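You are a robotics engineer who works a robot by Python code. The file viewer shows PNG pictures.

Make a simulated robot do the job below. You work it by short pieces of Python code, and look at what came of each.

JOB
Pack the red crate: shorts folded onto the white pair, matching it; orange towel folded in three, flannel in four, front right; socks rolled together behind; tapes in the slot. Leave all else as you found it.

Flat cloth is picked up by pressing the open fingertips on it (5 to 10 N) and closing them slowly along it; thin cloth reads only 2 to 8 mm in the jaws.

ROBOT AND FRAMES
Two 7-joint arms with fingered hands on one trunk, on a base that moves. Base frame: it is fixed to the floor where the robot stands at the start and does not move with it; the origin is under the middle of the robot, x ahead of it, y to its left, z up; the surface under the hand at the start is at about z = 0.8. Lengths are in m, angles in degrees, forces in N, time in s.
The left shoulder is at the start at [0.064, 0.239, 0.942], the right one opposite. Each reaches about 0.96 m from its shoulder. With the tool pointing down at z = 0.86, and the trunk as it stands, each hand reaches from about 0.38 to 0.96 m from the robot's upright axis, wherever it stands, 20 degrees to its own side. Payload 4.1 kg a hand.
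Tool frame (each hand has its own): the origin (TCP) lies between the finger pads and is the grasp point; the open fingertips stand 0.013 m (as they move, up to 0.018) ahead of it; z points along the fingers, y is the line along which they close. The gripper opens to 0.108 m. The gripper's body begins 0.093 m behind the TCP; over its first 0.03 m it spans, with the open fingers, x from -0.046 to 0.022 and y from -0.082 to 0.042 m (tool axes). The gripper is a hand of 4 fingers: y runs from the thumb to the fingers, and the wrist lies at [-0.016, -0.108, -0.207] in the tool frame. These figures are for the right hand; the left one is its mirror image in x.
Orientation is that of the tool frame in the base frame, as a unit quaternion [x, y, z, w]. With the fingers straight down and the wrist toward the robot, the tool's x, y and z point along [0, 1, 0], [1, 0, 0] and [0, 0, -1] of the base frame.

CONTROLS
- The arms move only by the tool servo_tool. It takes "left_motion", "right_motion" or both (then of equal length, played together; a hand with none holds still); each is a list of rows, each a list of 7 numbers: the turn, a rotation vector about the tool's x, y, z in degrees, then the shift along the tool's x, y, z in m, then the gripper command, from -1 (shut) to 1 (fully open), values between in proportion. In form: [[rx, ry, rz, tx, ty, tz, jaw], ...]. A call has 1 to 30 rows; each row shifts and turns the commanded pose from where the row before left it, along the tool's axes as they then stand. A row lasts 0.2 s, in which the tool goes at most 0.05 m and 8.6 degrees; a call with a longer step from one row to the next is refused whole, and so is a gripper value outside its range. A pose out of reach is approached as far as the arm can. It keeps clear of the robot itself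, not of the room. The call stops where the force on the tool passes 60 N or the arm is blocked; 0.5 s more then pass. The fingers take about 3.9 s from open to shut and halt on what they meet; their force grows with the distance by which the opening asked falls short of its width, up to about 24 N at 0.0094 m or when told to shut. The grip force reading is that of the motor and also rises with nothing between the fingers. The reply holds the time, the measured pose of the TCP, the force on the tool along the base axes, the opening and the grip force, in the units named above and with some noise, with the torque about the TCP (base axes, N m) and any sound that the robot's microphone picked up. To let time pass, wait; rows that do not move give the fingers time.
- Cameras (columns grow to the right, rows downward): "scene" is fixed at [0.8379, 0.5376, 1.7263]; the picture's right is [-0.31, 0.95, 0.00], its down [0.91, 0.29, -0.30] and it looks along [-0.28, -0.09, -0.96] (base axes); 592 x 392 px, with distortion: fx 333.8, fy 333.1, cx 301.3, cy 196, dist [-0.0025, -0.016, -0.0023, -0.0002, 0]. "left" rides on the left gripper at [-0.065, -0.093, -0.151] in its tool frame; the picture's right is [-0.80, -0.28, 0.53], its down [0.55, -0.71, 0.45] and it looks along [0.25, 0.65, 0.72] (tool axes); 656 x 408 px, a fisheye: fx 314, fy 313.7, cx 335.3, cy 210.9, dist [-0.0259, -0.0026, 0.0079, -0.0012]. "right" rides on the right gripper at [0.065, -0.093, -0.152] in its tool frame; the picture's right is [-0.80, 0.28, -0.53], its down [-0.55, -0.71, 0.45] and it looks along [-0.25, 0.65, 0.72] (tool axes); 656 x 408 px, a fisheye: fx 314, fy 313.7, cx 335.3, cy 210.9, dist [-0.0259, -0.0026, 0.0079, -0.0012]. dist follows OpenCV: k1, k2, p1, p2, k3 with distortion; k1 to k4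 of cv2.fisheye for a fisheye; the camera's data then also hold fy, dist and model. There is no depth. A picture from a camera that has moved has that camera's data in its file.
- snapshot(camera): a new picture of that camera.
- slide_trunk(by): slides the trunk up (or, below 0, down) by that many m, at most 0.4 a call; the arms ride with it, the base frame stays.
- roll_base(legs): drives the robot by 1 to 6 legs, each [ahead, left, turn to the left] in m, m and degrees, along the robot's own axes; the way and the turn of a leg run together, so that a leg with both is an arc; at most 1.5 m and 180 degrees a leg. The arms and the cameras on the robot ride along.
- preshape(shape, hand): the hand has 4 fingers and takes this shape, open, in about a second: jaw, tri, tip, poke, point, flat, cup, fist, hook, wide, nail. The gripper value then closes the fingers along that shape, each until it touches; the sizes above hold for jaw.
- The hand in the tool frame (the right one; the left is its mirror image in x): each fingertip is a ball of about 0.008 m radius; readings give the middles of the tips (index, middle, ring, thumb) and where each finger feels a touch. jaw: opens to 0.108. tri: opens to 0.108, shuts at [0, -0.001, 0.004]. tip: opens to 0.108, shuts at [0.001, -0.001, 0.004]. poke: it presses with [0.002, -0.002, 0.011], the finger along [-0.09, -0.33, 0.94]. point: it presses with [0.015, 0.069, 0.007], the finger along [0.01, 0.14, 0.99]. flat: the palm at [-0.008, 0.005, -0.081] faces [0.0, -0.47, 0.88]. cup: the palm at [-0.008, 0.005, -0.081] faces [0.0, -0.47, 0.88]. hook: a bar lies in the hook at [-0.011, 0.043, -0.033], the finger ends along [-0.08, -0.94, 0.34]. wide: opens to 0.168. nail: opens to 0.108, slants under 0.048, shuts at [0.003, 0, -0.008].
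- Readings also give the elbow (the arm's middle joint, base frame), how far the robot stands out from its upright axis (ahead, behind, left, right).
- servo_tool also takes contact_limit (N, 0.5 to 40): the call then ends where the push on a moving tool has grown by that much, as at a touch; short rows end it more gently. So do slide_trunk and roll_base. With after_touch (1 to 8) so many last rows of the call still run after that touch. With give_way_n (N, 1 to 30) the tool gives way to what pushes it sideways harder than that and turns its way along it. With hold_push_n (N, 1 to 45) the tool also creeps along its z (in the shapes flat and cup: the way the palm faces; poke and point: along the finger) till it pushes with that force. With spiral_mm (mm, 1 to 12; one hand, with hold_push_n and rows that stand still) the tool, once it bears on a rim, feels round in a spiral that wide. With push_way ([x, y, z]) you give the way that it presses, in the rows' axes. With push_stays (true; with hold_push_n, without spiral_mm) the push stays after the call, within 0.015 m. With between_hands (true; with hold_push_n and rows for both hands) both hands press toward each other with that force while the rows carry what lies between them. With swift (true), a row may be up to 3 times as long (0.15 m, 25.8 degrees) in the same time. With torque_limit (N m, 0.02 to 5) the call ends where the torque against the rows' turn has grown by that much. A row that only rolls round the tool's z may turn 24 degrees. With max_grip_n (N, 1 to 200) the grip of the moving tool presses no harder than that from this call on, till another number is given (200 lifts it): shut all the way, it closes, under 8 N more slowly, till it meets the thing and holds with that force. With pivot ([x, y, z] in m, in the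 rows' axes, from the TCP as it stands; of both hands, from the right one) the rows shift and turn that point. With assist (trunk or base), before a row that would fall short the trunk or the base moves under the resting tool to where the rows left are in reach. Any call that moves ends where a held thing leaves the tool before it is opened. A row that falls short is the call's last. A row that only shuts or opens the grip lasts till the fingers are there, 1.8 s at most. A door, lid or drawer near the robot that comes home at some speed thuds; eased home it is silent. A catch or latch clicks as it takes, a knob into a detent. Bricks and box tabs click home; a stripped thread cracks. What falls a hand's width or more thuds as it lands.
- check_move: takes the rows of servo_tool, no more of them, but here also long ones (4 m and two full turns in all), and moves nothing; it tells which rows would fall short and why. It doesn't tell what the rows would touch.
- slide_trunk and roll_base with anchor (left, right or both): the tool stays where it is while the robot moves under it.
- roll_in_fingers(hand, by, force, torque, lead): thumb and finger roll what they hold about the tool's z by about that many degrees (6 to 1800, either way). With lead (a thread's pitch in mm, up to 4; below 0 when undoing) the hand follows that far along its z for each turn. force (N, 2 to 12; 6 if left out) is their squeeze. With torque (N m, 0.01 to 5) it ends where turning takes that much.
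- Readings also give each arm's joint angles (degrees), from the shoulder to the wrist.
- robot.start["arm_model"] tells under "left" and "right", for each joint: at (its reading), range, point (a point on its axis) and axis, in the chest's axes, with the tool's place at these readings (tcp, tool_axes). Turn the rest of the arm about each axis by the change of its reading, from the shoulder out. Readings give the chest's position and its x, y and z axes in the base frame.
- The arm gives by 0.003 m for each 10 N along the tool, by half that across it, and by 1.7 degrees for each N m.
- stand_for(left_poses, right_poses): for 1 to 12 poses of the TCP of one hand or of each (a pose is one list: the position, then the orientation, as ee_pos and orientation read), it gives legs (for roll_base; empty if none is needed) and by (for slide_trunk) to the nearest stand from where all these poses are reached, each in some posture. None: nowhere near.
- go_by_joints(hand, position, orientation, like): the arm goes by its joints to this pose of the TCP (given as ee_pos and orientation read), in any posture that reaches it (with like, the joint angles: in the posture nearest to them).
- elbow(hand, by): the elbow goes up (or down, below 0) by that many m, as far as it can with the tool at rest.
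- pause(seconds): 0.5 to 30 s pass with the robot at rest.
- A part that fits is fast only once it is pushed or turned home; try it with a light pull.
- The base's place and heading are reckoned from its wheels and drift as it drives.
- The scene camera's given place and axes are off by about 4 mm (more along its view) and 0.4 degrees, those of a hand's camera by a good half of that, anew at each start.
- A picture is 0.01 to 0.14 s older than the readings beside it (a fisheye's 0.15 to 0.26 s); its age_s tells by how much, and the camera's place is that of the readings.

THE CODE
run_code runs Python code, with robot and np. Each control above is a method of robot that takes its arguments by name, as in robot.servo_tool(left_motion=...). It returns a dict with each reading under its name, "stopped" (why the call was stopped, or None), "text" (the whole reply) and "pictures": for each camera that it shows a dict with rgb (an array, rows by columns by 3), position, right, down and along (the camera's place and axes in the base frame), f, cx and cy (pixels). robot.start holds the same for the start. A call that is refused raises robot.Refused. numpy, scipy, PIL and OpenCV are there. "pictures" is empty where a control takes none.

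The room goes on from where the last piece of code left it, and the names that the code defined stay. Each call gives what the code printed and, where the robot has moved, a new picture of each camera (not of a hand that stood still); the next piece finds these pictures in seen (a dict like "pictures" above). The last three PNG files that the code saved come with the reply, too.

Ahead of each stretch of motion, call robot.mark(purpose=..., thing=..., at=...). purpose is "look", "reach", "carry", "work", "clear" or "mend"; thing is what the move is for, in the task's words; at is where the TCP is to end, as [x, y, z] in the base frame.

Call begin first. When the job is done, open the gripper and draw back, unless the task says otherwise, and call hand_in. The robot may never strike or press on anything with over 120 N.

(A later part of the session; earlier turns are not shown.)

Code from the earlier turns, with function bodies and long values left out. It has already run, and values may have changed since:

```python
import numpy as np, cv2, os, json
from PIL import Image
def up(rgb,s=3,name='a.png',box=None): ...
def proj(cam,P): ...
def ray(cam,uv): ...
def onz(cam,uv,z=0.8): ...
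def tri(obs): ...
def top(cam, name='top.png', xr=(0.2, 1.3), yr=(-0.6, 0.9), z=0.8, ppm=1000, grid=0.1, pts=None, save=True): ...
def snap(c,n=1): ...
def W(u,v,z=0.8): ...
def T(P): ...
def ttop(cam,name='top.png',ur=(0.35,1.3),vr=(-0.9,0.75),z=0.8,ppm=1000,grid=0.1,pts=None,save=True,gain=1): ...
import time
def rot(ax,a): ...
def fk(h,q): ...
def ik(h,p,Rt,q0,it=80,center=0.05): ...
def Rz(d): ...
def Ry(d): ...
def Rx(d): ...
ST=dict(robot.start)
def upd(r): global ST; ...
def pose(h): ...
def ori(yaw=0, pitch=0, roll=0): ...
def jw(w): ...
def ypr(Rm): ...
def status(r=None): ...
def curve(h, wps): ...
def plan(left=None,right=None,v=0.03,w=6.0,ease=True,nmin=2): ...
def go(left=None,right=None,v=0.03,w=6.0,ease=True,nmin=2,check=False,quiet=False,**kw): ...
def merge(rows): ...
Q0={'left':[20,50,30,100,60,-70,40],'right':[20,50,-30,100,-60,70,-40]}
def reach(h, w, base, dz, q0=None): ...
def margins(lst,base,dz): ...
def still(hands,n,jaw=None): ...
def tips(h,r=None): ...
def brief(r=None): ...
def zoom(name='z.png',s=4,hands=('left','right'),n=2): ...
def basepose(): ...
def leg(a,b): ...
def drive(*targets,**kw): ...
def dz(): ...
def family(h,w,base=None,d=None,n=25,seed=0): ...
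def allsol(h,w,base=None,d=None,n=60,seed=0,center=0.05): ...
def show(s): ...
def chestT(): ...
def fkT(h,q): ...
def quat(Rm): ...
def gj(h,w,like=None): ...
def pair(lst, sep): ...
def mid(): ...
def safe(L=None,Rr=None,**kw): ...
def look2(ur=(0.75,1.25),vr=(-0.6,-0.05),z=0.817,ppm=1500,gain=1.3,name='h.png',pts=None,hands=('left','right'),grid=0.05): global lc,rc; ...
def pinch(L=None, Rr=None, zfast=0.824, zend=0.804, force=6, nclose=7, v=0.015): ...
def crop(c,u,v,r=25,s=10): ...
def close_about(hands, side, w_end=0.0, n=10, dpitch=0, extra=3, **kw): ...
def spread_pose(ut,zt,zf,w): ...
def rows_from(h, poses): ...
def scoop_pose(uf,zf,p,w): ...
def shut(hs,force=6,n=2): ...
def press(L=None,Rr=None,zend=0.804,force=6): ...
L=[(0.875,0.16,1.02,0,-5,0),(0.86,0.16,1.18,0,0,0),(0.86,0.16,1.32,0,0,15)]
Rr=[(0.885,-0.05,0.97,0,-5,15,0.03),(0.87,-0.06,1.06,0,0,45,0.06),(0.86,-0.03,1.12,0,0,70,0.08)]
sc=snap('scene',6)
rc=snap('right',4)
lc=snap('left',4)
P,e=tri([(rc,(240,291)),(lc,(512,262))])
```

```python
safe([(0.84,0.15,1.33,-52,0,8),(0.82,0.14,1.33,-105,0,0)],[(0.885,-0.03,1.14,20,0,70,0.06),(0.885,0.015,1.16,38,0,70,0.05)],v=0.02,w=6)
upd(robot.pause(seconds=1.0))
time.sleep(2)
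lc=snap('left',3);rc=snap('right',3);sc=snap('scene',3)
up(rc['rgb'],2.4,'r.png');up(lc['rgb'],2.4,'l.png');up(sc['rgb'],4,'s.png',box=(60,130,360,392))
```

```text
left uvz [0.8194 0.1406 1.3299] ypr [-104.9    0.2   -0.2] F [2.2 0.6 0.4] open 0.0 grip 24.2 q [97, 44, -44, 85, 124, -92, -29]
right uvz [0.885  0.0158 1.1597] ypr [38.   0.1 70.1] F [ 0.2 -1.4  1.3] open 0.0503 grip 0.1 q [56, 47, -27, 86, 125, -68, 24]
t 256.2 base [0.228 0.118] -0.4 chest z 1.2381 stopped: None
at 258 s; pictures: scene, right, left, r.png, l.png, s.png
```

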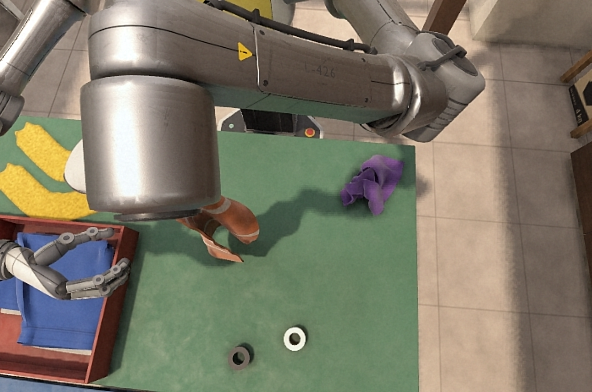

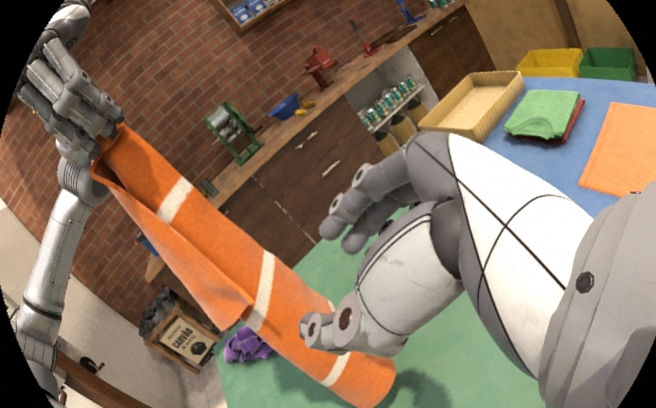

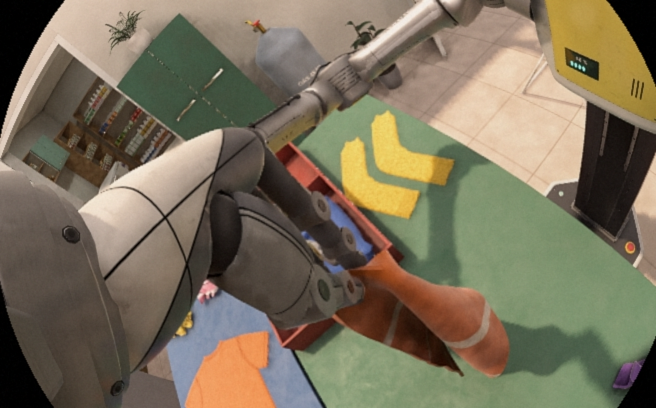

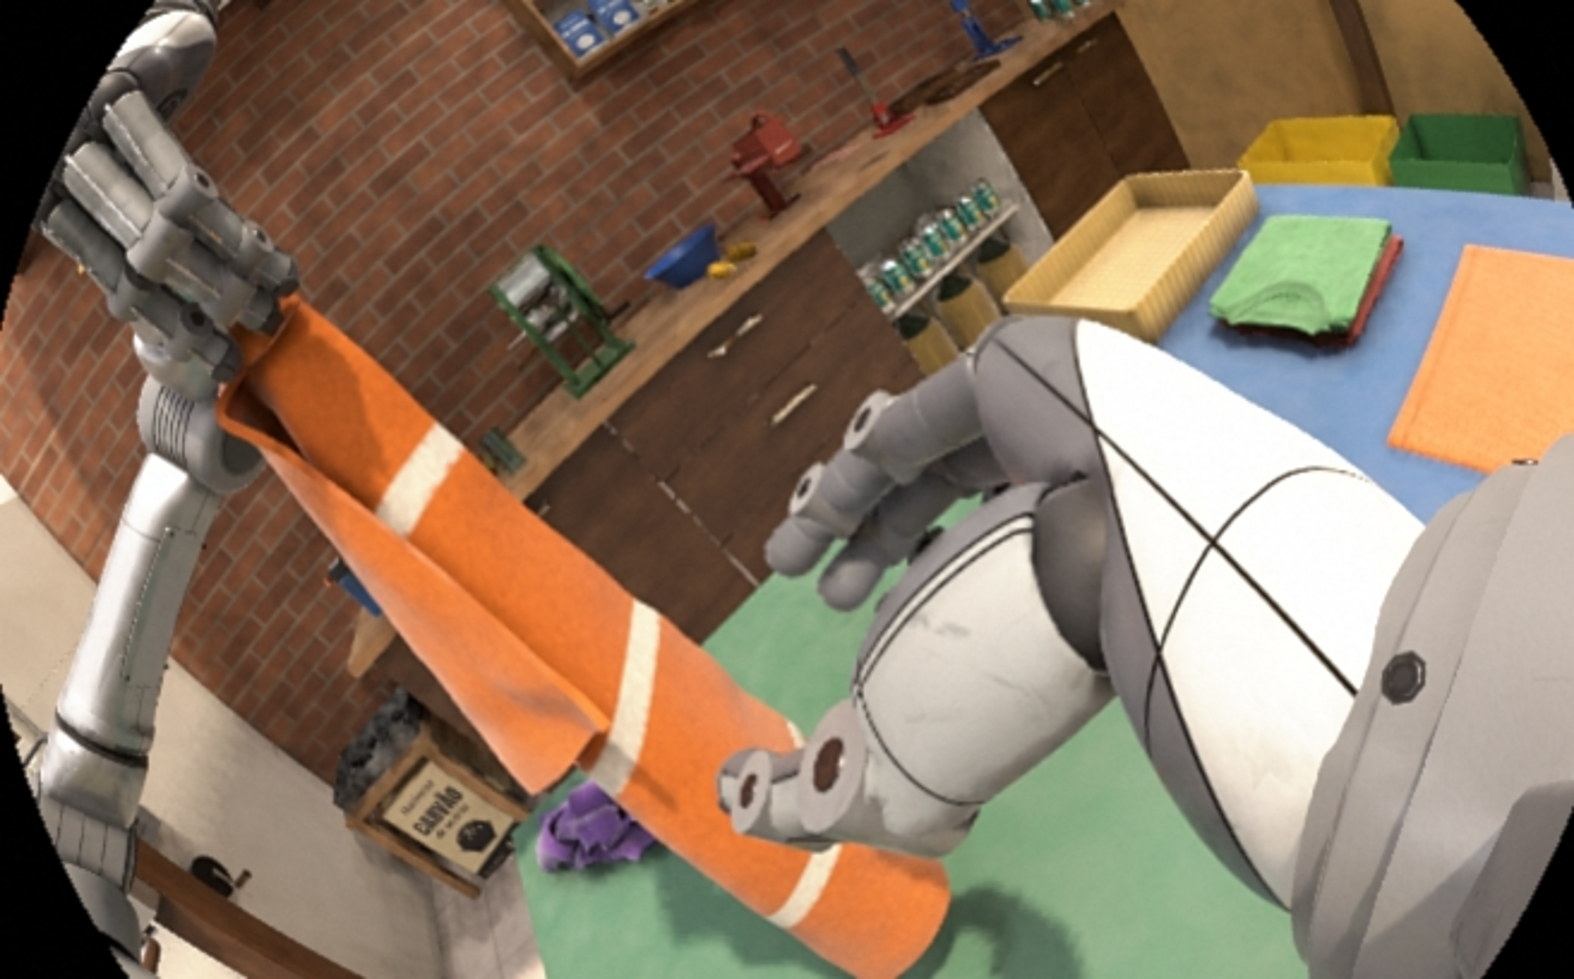

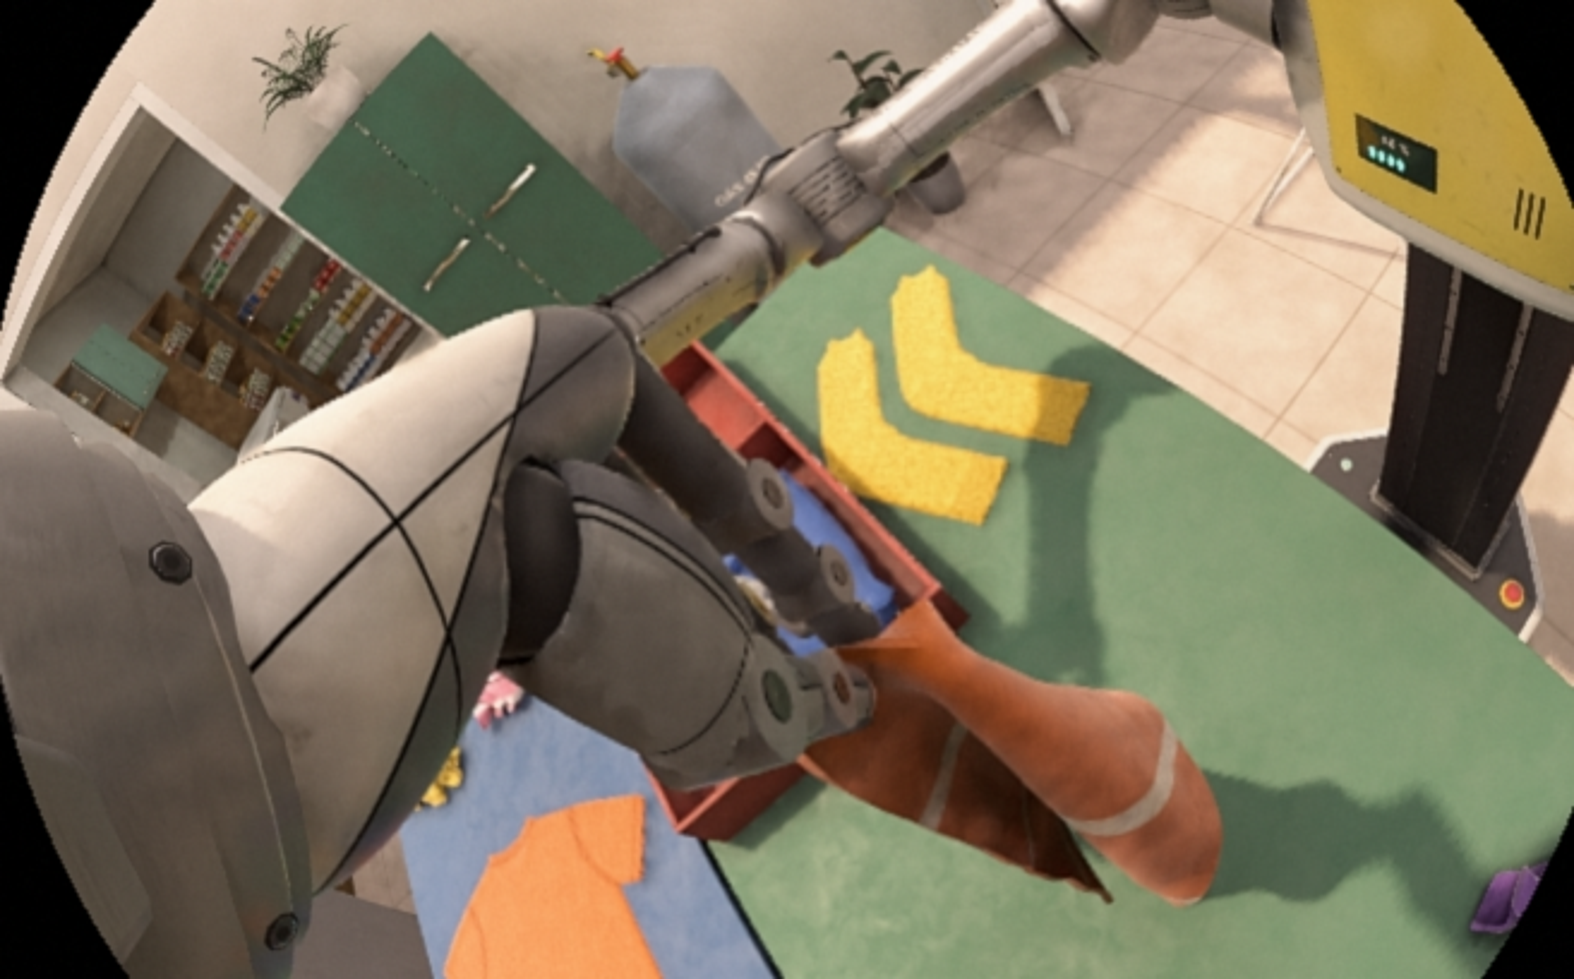

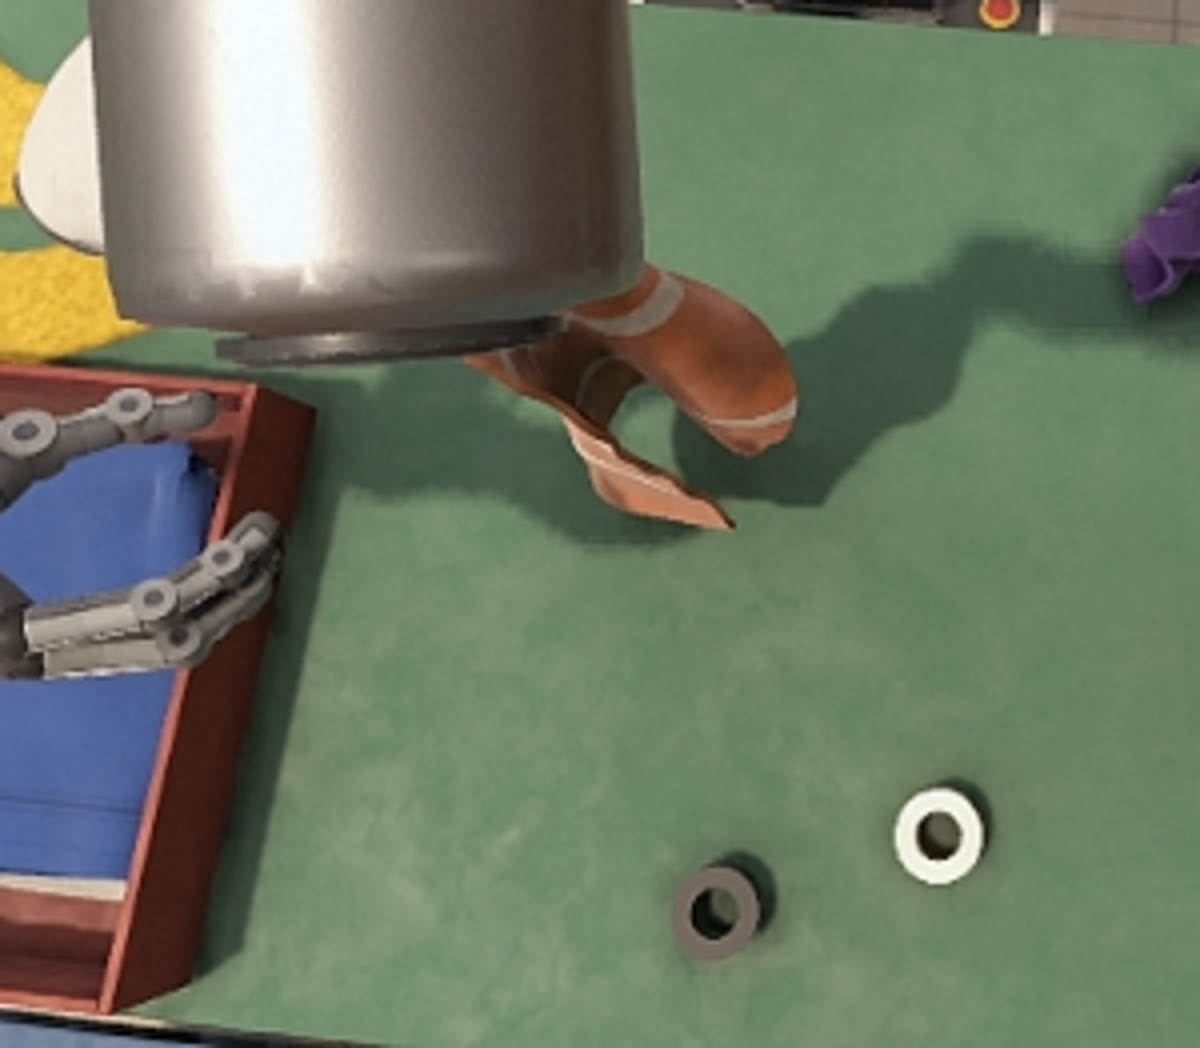

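```python
rcA=snap('right',3)
d=T(ray(rcA,[[253,303]]))[0];c=T(rcA['position']);pl=T(ST['left_ee_pos'])
for t in (0.20,0.22,0.24,0.26,0.28): print(t,np.round(c+d*t,3),round(np.linalg.norm(c+d*t-pl),3))
safe(None,[(0.862,0.045,1.15,38,0,75,0.05)],v=0.012)
rcB=snap('right',3)
Image.fromarray(np.hstack([crop(rcA,245,300,50,8),crop(rcB,270,290,50,8)])).save('a.png')
```

```text
0.2 [0.836 0.032 1.174] 0.19
0.22 [0.831 0.049 1.165] 0.19
0.24 [0.826 0.065 1.155] 0.191
0.26 [0.821 0.082 1.145] 0.194
0.28 [0.816 0.099 1.135] 0.199
left uvz [0.8194 0.1406 1.3299] ypr [-104.9    0.2   -0.2] F [2.2 0.6 0.4] open 0.0 grip 23.9 q [97, 44, -44, 85, 124, -92, -29]
right uvz [0.8619 0.0451 1.1502] ypr [38.2 -0.1 74.6] F [ 0.7 -1.4  3.1] open 0.0503 grip 0.2 q [52, 46, -29, 91, 126, -62, 27]
t 259.7 base [0.228 0.118] -0.4 chest z 1.2376 stopped: None
at 260 s; pictures: scene, right, a.png
```

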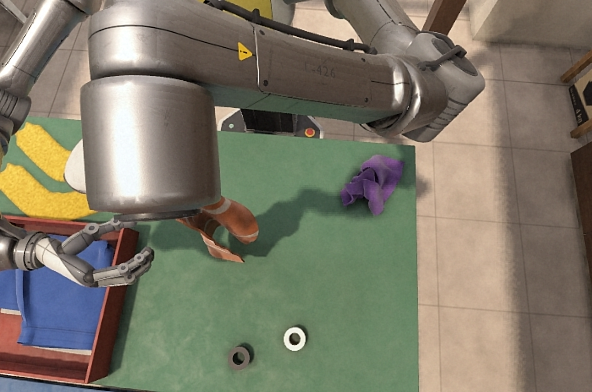

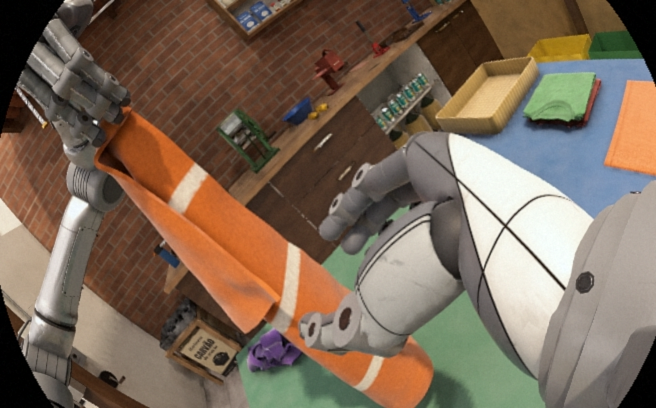

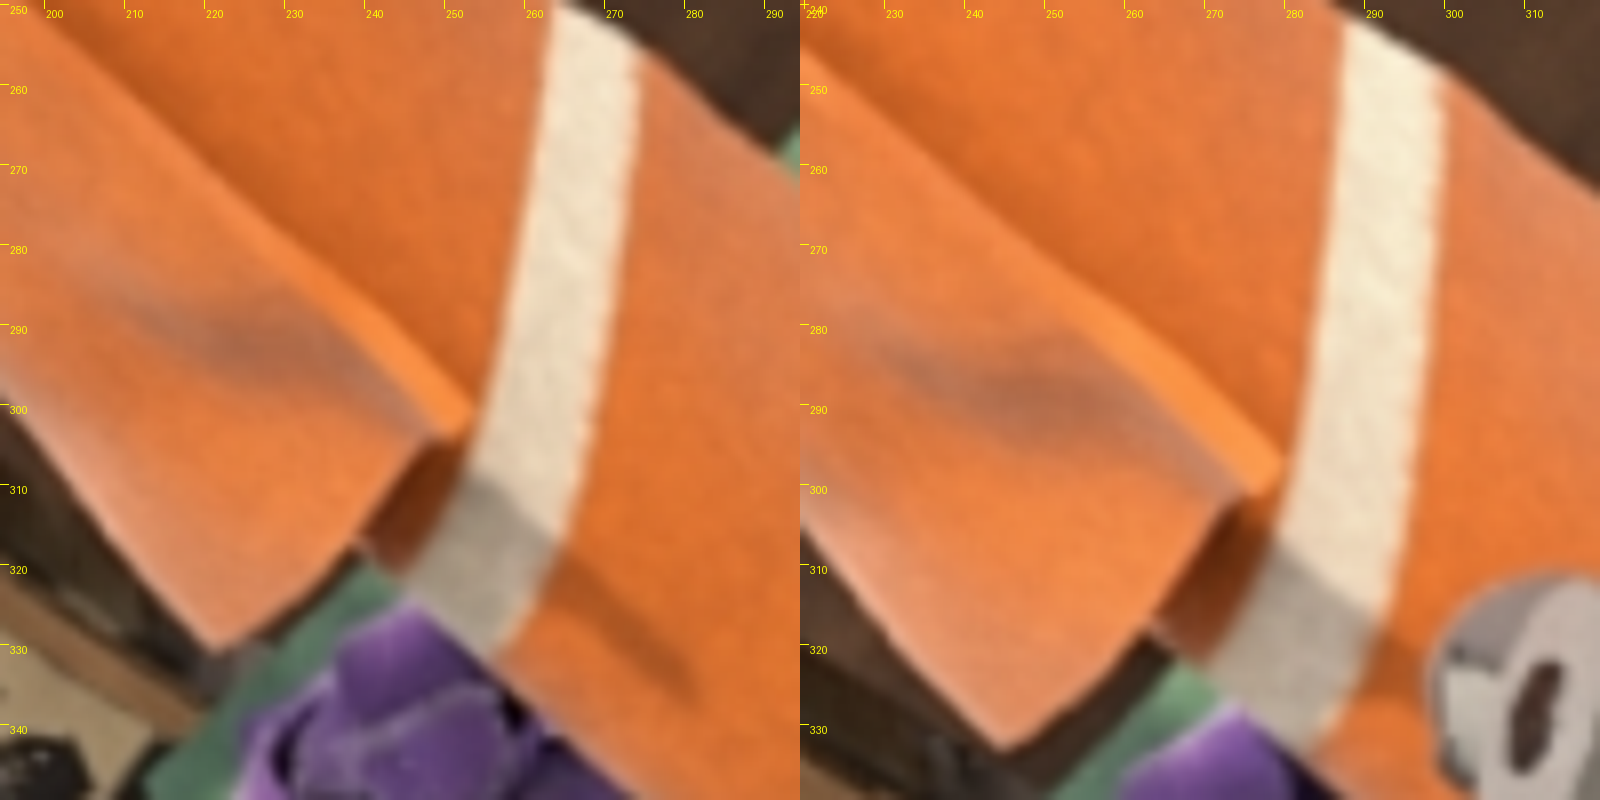

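```python
for nm,a,b in [('corner',(254,301.5),(280.3,297.7)),('kink',(248.5,304.3),(274.3,301.5)),('edge mid',(239,316.5),(262.5,318)),('bend',(221.5,331),(245,333.5)),('stripe far',(274.5,255.5),(300,248.5))]:
    P,e=tri([(rcA,a),(rcB,b)]);print(nm,np.round(T(P),4),e)
print(tips('right'))
```

```text
corner [0.8172 0.1013 1.1341] [array([0.1, 0.1]), array([-0.1, -0.1])]
kink [0.8105 0.1061 1.1332] [array([0.2, 0.1]), array([-0.2, -0.1])]
edge mid [0.7715 0.1697 1.0946] [array([-0.1, -0. ]), array([0.2, 0. ])]
bend [0.7682 0.1151 1.1279] [array([0.4, 0.1]), array([-0.4, -0.1])]
stripe far [0.8541 0.1653 1.1195] [array([0.1, 0. ]), array([-0., -0.])]
[[0.884  0.0708 1.1565]
 [0.8879 0.0666 1.1387]
 [0.8917 0.0593 1.1228]
 [0.8344 0.0265 1.1468]]
at 260 s; pictures: none, as the robot has not moved
```

```python
safe(None,[(0.846,0.081,1.155,57,0,82,0.042),(0.799,0.109,1.157,60,0,85,0.042)],v=0.012,w=5)
zoom('z0.png',hands=('right',))
shut(['right'],force=None,n=2)
zoom('z1.png',hands=('right',))
```

```text
left uvz [0.8197 0.1409 1.33  ] ypr [-104.9    0.3   -0.2] F [2.6 1.1 0. ] open 0.0 grip 23.9 q [97, 44, -44, 84, 124, -92, -29]
right uvz [0.7986 0.1097 1.1571] ypr [59.7 -0.  84.8] F [ 0.8 -0.3  1. ] open 0.0435 grip 0.1 q [55, 34, -29, 84, 137, -76, 24]
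t 262.5 base [0.228 0.118] -0.4 chest z 1.2375 stopped: None
left uvz [0.8196 0.1408 1.3297] ypr [-104.9    0.3   -0.2] F [ 2.6  0.8 -0.8] open 0.0 grip 24.0 q [97, 44, -44, 85, 124, -92, -29]
right uvz [0.7987 0.1098 1.1573] ypr [59.7 -0.  84.8] F [0.8 0.  1.7] open 0.0 grip 24.0 q [56, 34, -29, 84, 137, -76, 24]
t 266.2 base [0.228 0.118] -0.4 chest z 1.2375 stopped: None
   left_mean force: [2.31, 1.63, -0.15]
   right_mean force: [0.73, -0.03, 1.14]
at 266 s; pictures: scene, right, z0.png, z1.png
```

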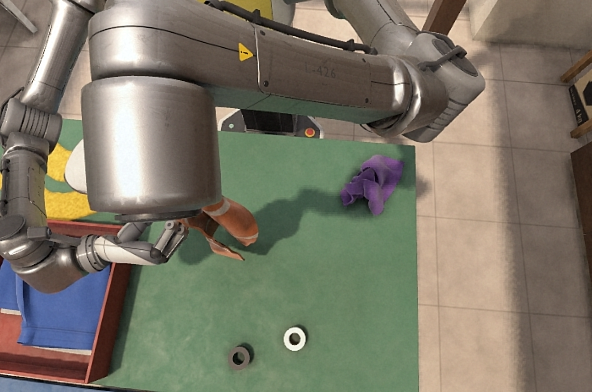

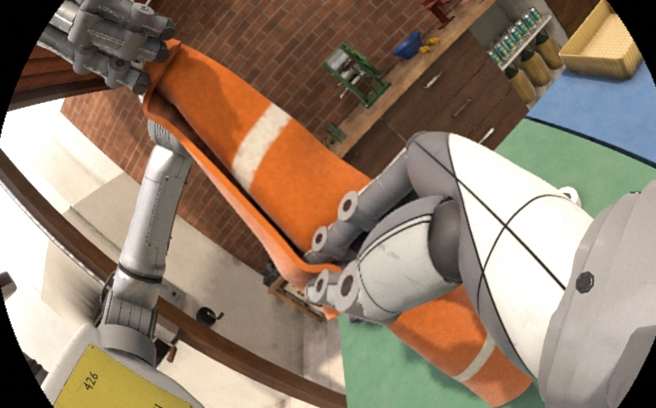

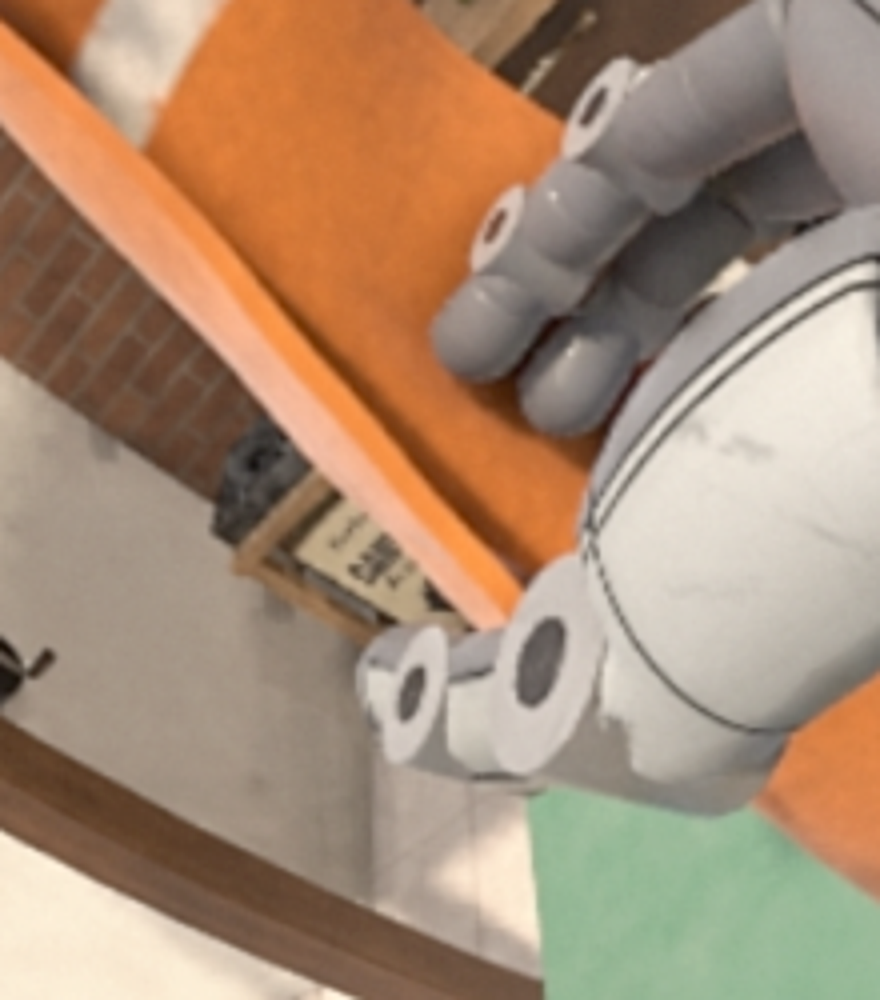

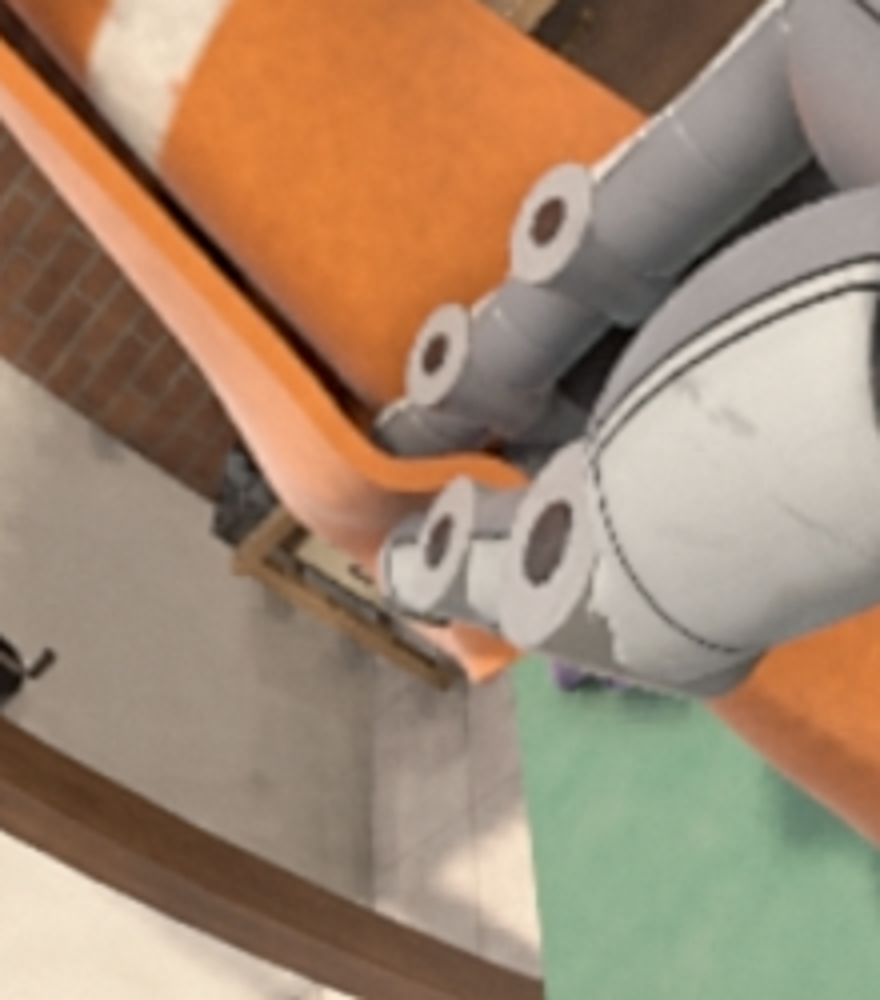

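```python
L=[];Rr=[]
for s in (0.25,0.5,0.75,1.0):
    al=np.radians(12+78*s);az=np.radians(-124+34*min(1,s*1.5));d=0.177+0.009*s
    lp=np.array([0.82,0.141+0.024*s,1.33-0.025*s]);rp=lp+d*np.array([np.sin(al)*np.cos(az),np.sin(al)*np.sin(az),-np.cos(al)])
    L.append((*lp,-105*(1-s)**1.3,0,0));Rr.append((*rp,60*(1-s)**1.3,0,85*(1-s)))
safe(L,Rr,v=0.02,w=6);brief()
drive((0.04,0.12,0))
L,Rr=pair([(0.535,0.072,1.29,0,-12)],0.186)
safe(L,Rr,v=0.015)
upd(robot.pause(seconds=1.0));time.sleep(2.5)
lc=snap('left',2);rc=snap('right',2);sc=snap('scene',3)
up(sc['rgb'],4,'s.png',box=(100,20,400,260))
```

```text
left uvz [0.82   0.1646 1.3058] ypr [-0.  -0.1  0.1] F [1.6 0.3 1.4] open 0.0 grip 24.4 q [111, 54, -70, 117, 84, -91, 88]
right uvz [ 0.8205 -0.0223  1.3042] ypr [ 0.2 -0.1  0.2] F [ 0.7 -0.8  1.4] open 0.0 grip 24.1 q [96, 61, -53, 121, 81, -99, 78]
t 273.8 base [0.228 0.118] -0.4 chest z 1.2381 stopped: None
left uvz [0.6306 0.1702 1.3059] ypr [0.3 0.2 0.1] F [ 1.5 -0.6 -1. ] open 0.0 grip 23.5 q [111, 54, -70, 117, 84, -91, 88]
right uvz [ 0.6323 -0.0165  1.3046] ypr [0.6 0.  0.3] F [-0.5  0.2  1.8] open 0.0 grip 23.8 q [96, 61, -53, 121, 81, -99, 78]
t 276.0 base [0.038 0.124] 0.0 chest z 1.2381 stopped: None
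left uvz [0.5354 0.1653 1.29  ] ypr [ -0.3 -12.1  -0.3] F [ 2.8 -0.9  0.5] open 0.0 grip 23.4 q [112, 56, -65, 125, 101, -94, 95]
right uvz [ 0.5362 -0.0211  1.2897] ypr [  0.2 -12.1   0.1] F [-1.8 -0.9  0.9] open 0.0 grip 24.1 q [100, 67, -52, 129, 101, -101, 87]
t 278.4 base [0.039 0.124] 0.0 chest z 1.2391 stopped: None
at 281 s; pictures: scene, right, left, s.png
```

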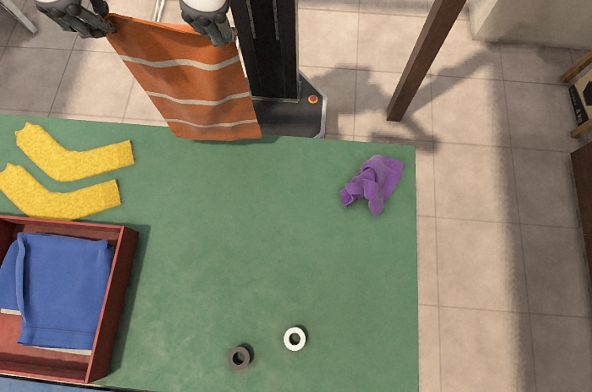

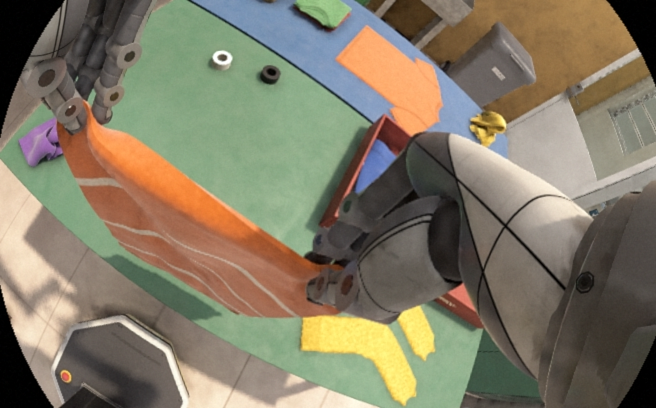

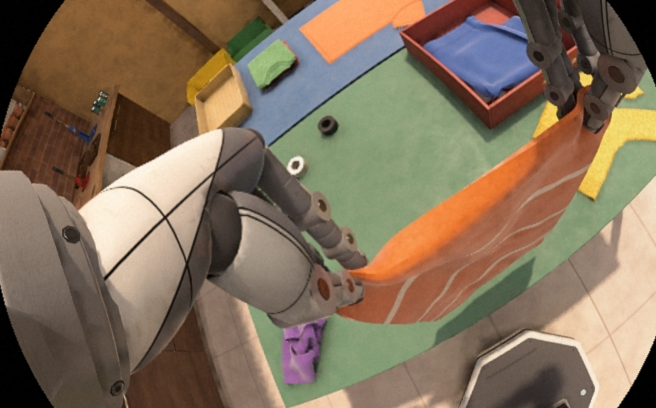

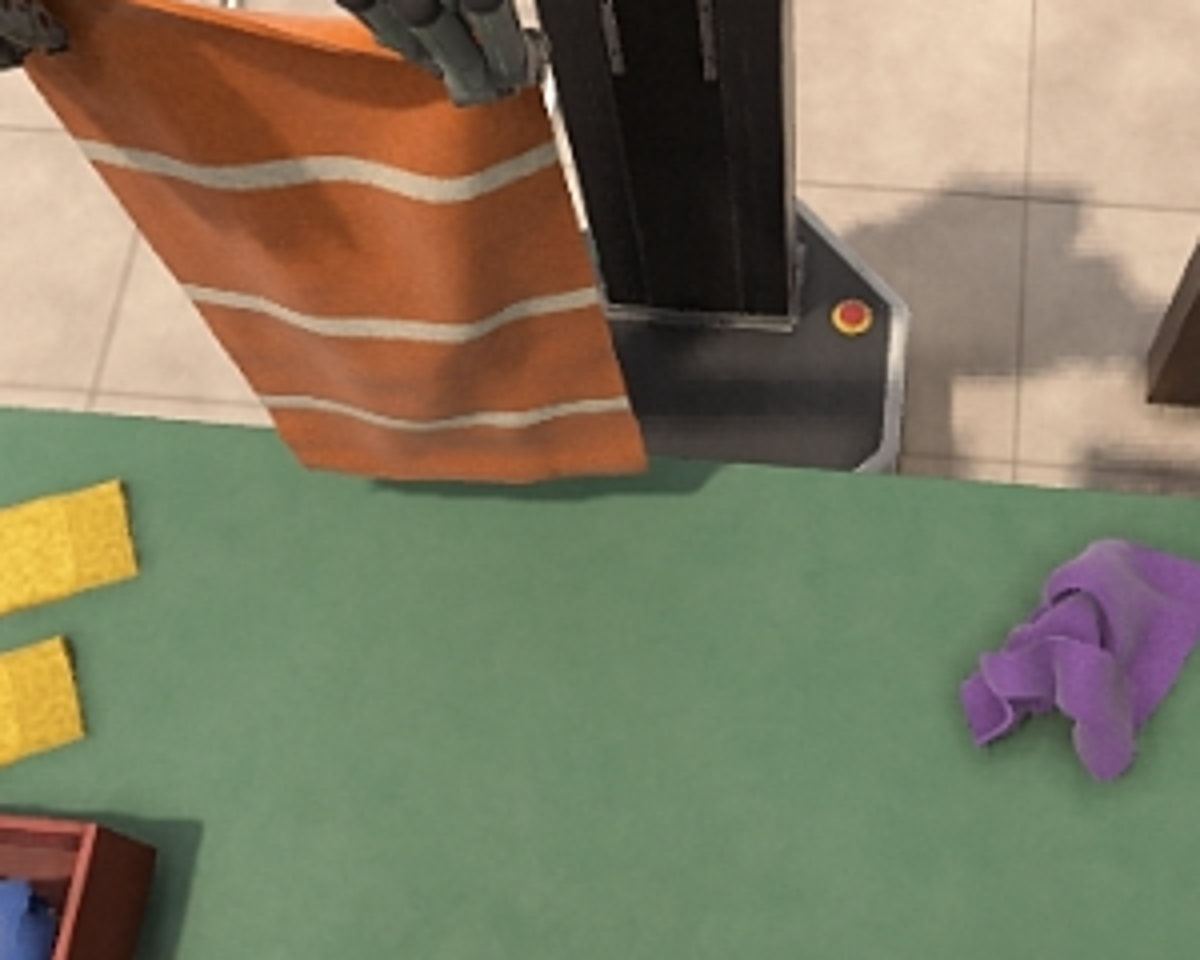

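```python
robot.mark(purpose='work',thing='orange towel: lay it flat',at=W(0.87,0.072,0.98).tolist())
L,Rr=pair([(0.56,0.072,1.258,0,-11),(0.62,0.072,1.222,0,-9),(0.72,0.072,1.14,0,-5),(0.87,0.072,0.985,0,0)],0.186)
safe(L,Rr,v=0.018);brief()
sc=snap('scene',3);ttop(sc,'s.png',ur=(0.45,1.0),vr=(-0.2,0.35),ppm=1700,grid=0.05,z=0.803)
look2(ur=(0.65,1.05),vr=(-0.15,0.3),z=0.803,ppm=1700,gain=1)
```

```text
left uvz [0.8717 0.167  0.986 ] ypr [0.2 0.1 0.2] F [ 1.  -0.6  0.5] open 0.0 grip 24.4 q [84, 30, -87, 72, 56, -60, 73]
right uvz [ 0.8704 -0.0228  0.9848] ypr [-0.3 -0.1 -0.1] F [ 0.6 -0.1  2.4] open 0.0 grip 24.0 q [75, 39, -74, 78, 51, -63, 64]
t 287.5 base [0.039 0.124] 0.0 chest z 1.238 stopped: None
at 288 s; pictures: scene, right, left, s.png, h.png
```

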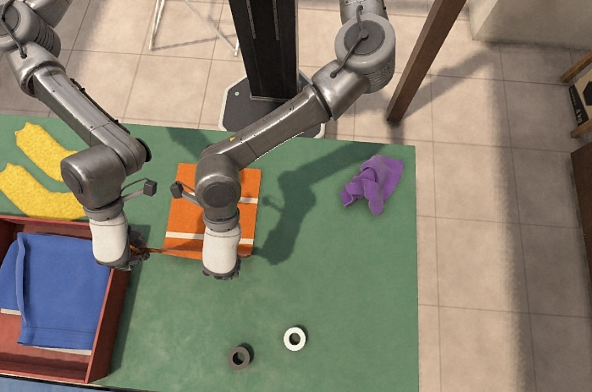

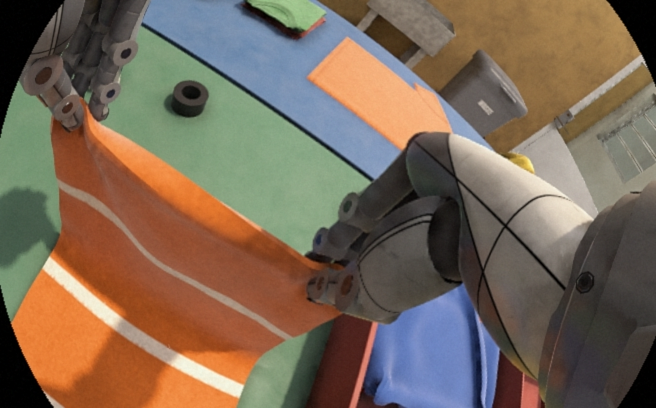

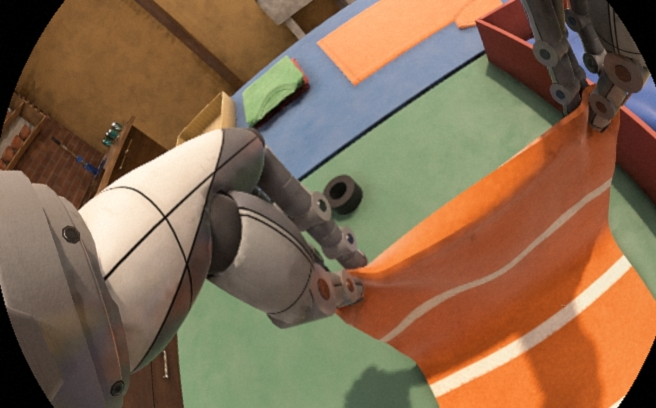

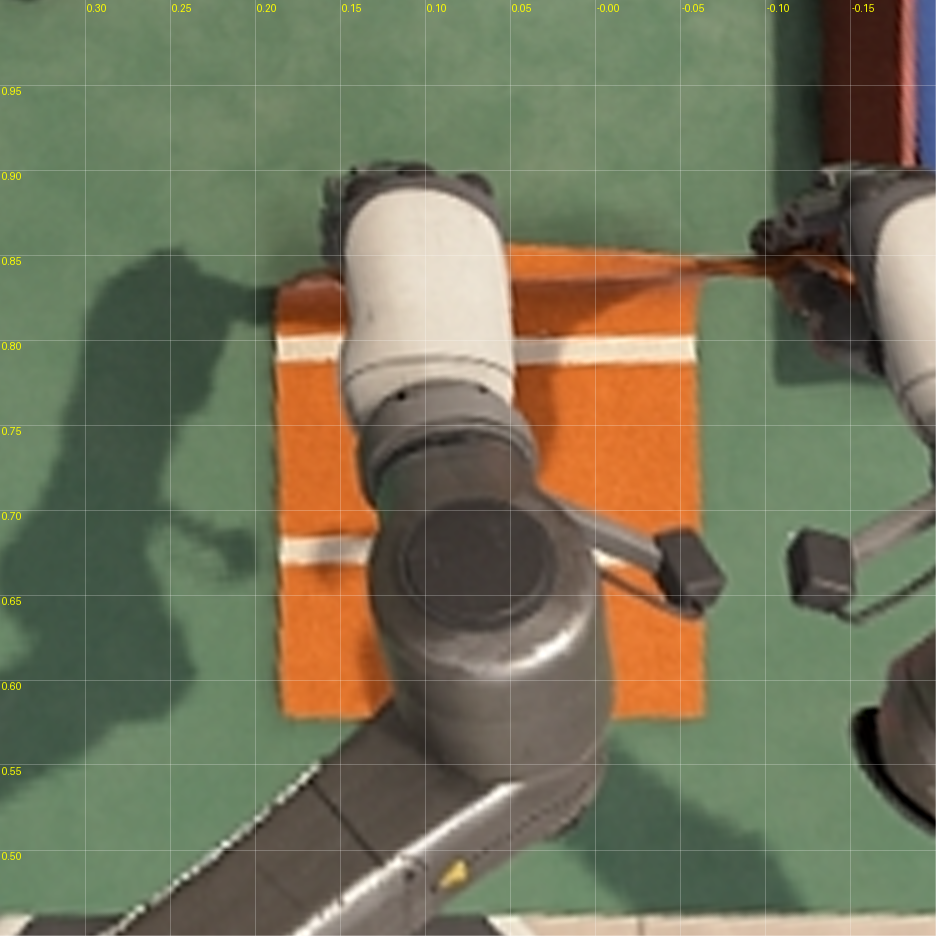

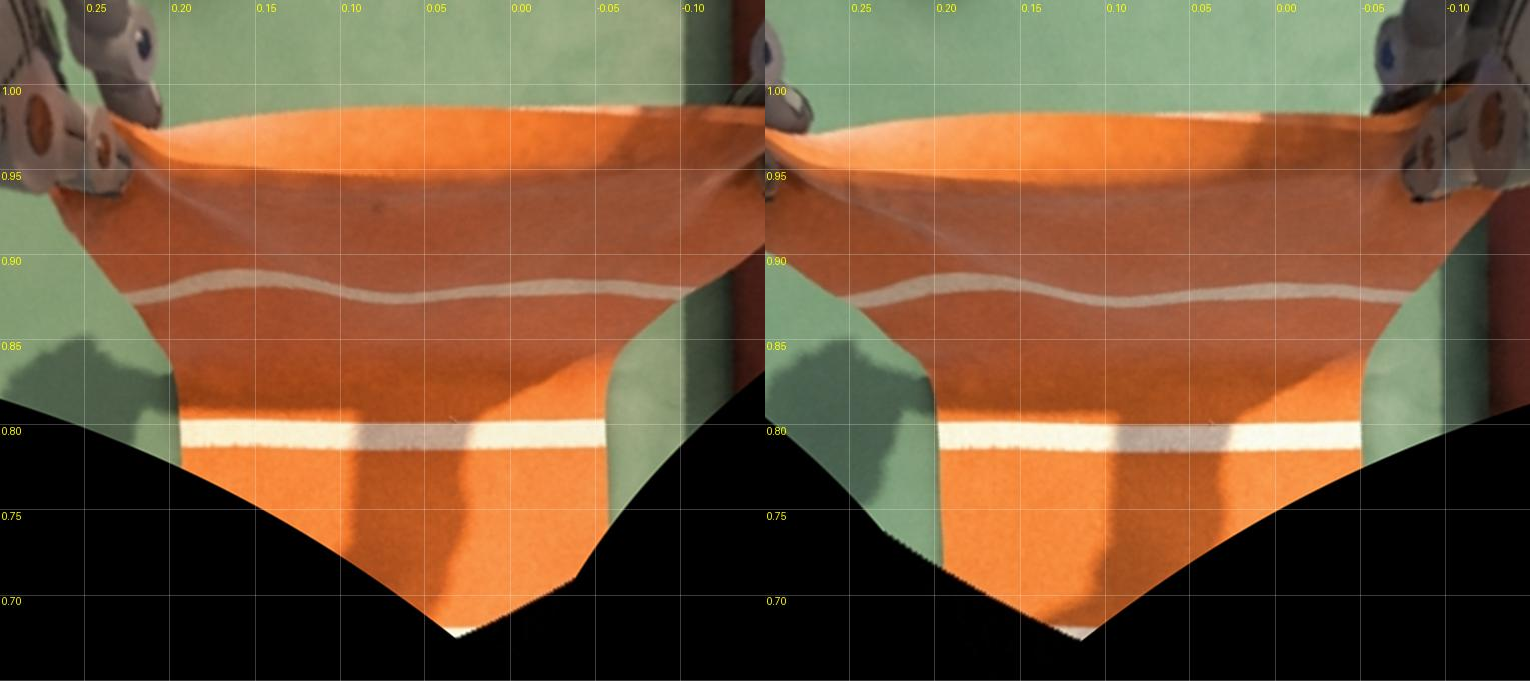

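```python
robot.mark(purpose='work',thing='orange towel: fold the far third over',at=W(0.767,0.071,0.828).tolist())
L,Rr=pair([(0.895,0.071,0.955,0,3),(0.905,0.071,0.932,0,8),(0.875,0.071,0.92,0,14),(0.825,0.071,0.893,0,20),(0.787,0.071,0.853,0,25),(0.767,0.071,0.828,0,28)],0.188)
safe(L,Rr,v=0.014);brief()
robot.mark(purpose='clear',thing='orange towel',at=W(0.74,0.071,0.86).tolist())
r=upd(robot.servo_tool(**still(['left','right'],1,jw(0.032))))
robot.mark(purpose='reach',thing='orange towel: near edge',at=W(0.592,0.068,0.812).tolist())
L,Rr=pair([(0.75,0.071,0.85,0,24),(0.67,0.069,0.865,0,12),(0.592,0.068,0.845,0,3)],0.19)
safe(L,Rr,v=0.02)
sc=snap('scene',3);ttop(sc,'s.png',ur=(0.5,0.95),vr=(-0.2,0.35),ppm=1500,grid=0.05,z=0.808)
look2(ur=(0.54,0.92),vr=(-0.15,0.3),z=0.803,ppm=1700,gain=1,pts=np.r_[tips('left'),tips('right')])
```

```text
left uvz [0.7669 0.1653 0.8278] ypr [ 0.2 27.8 -0. ] F [0.5 1.9 2.3] open 0.0 grip 23.8 q [59, 31, -94, 88, -9, -68, 112]
right uvz [ 0.7667 -0.0224  0.8275] ypr [ 0.  27.8  0.1] F [0.1 0.6 2.7] open 0.0 grip 24.1 q [44, 40, -76, 92, -17, -58, 100]
t 293.4 base [0.039 0.124] 0.0 chest z 1.2384 stopped: None
left uvz [0.592  0.1637 0.8446] ypr [-0.3  3.4  0.1] F [1.9 1.  0.6] open 0.033 grip 0.1 q [60, 38, -93, 121, 16, -85, 107]
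right uvz [ 0.5919 -0.0279  0.8446] ypr [ 0.3  3.2 -0.1] F [ 0.8 -0.1  1.7] open 0.034 grip 0.0 q [44, 51, -78, 126, 11, -80, 92]
t 297.4 base [0.039 0.124] 0.0 chest z 1.2383 stopped: None
at 297 s; pictures: scene, right, left, s.png, h.png
```

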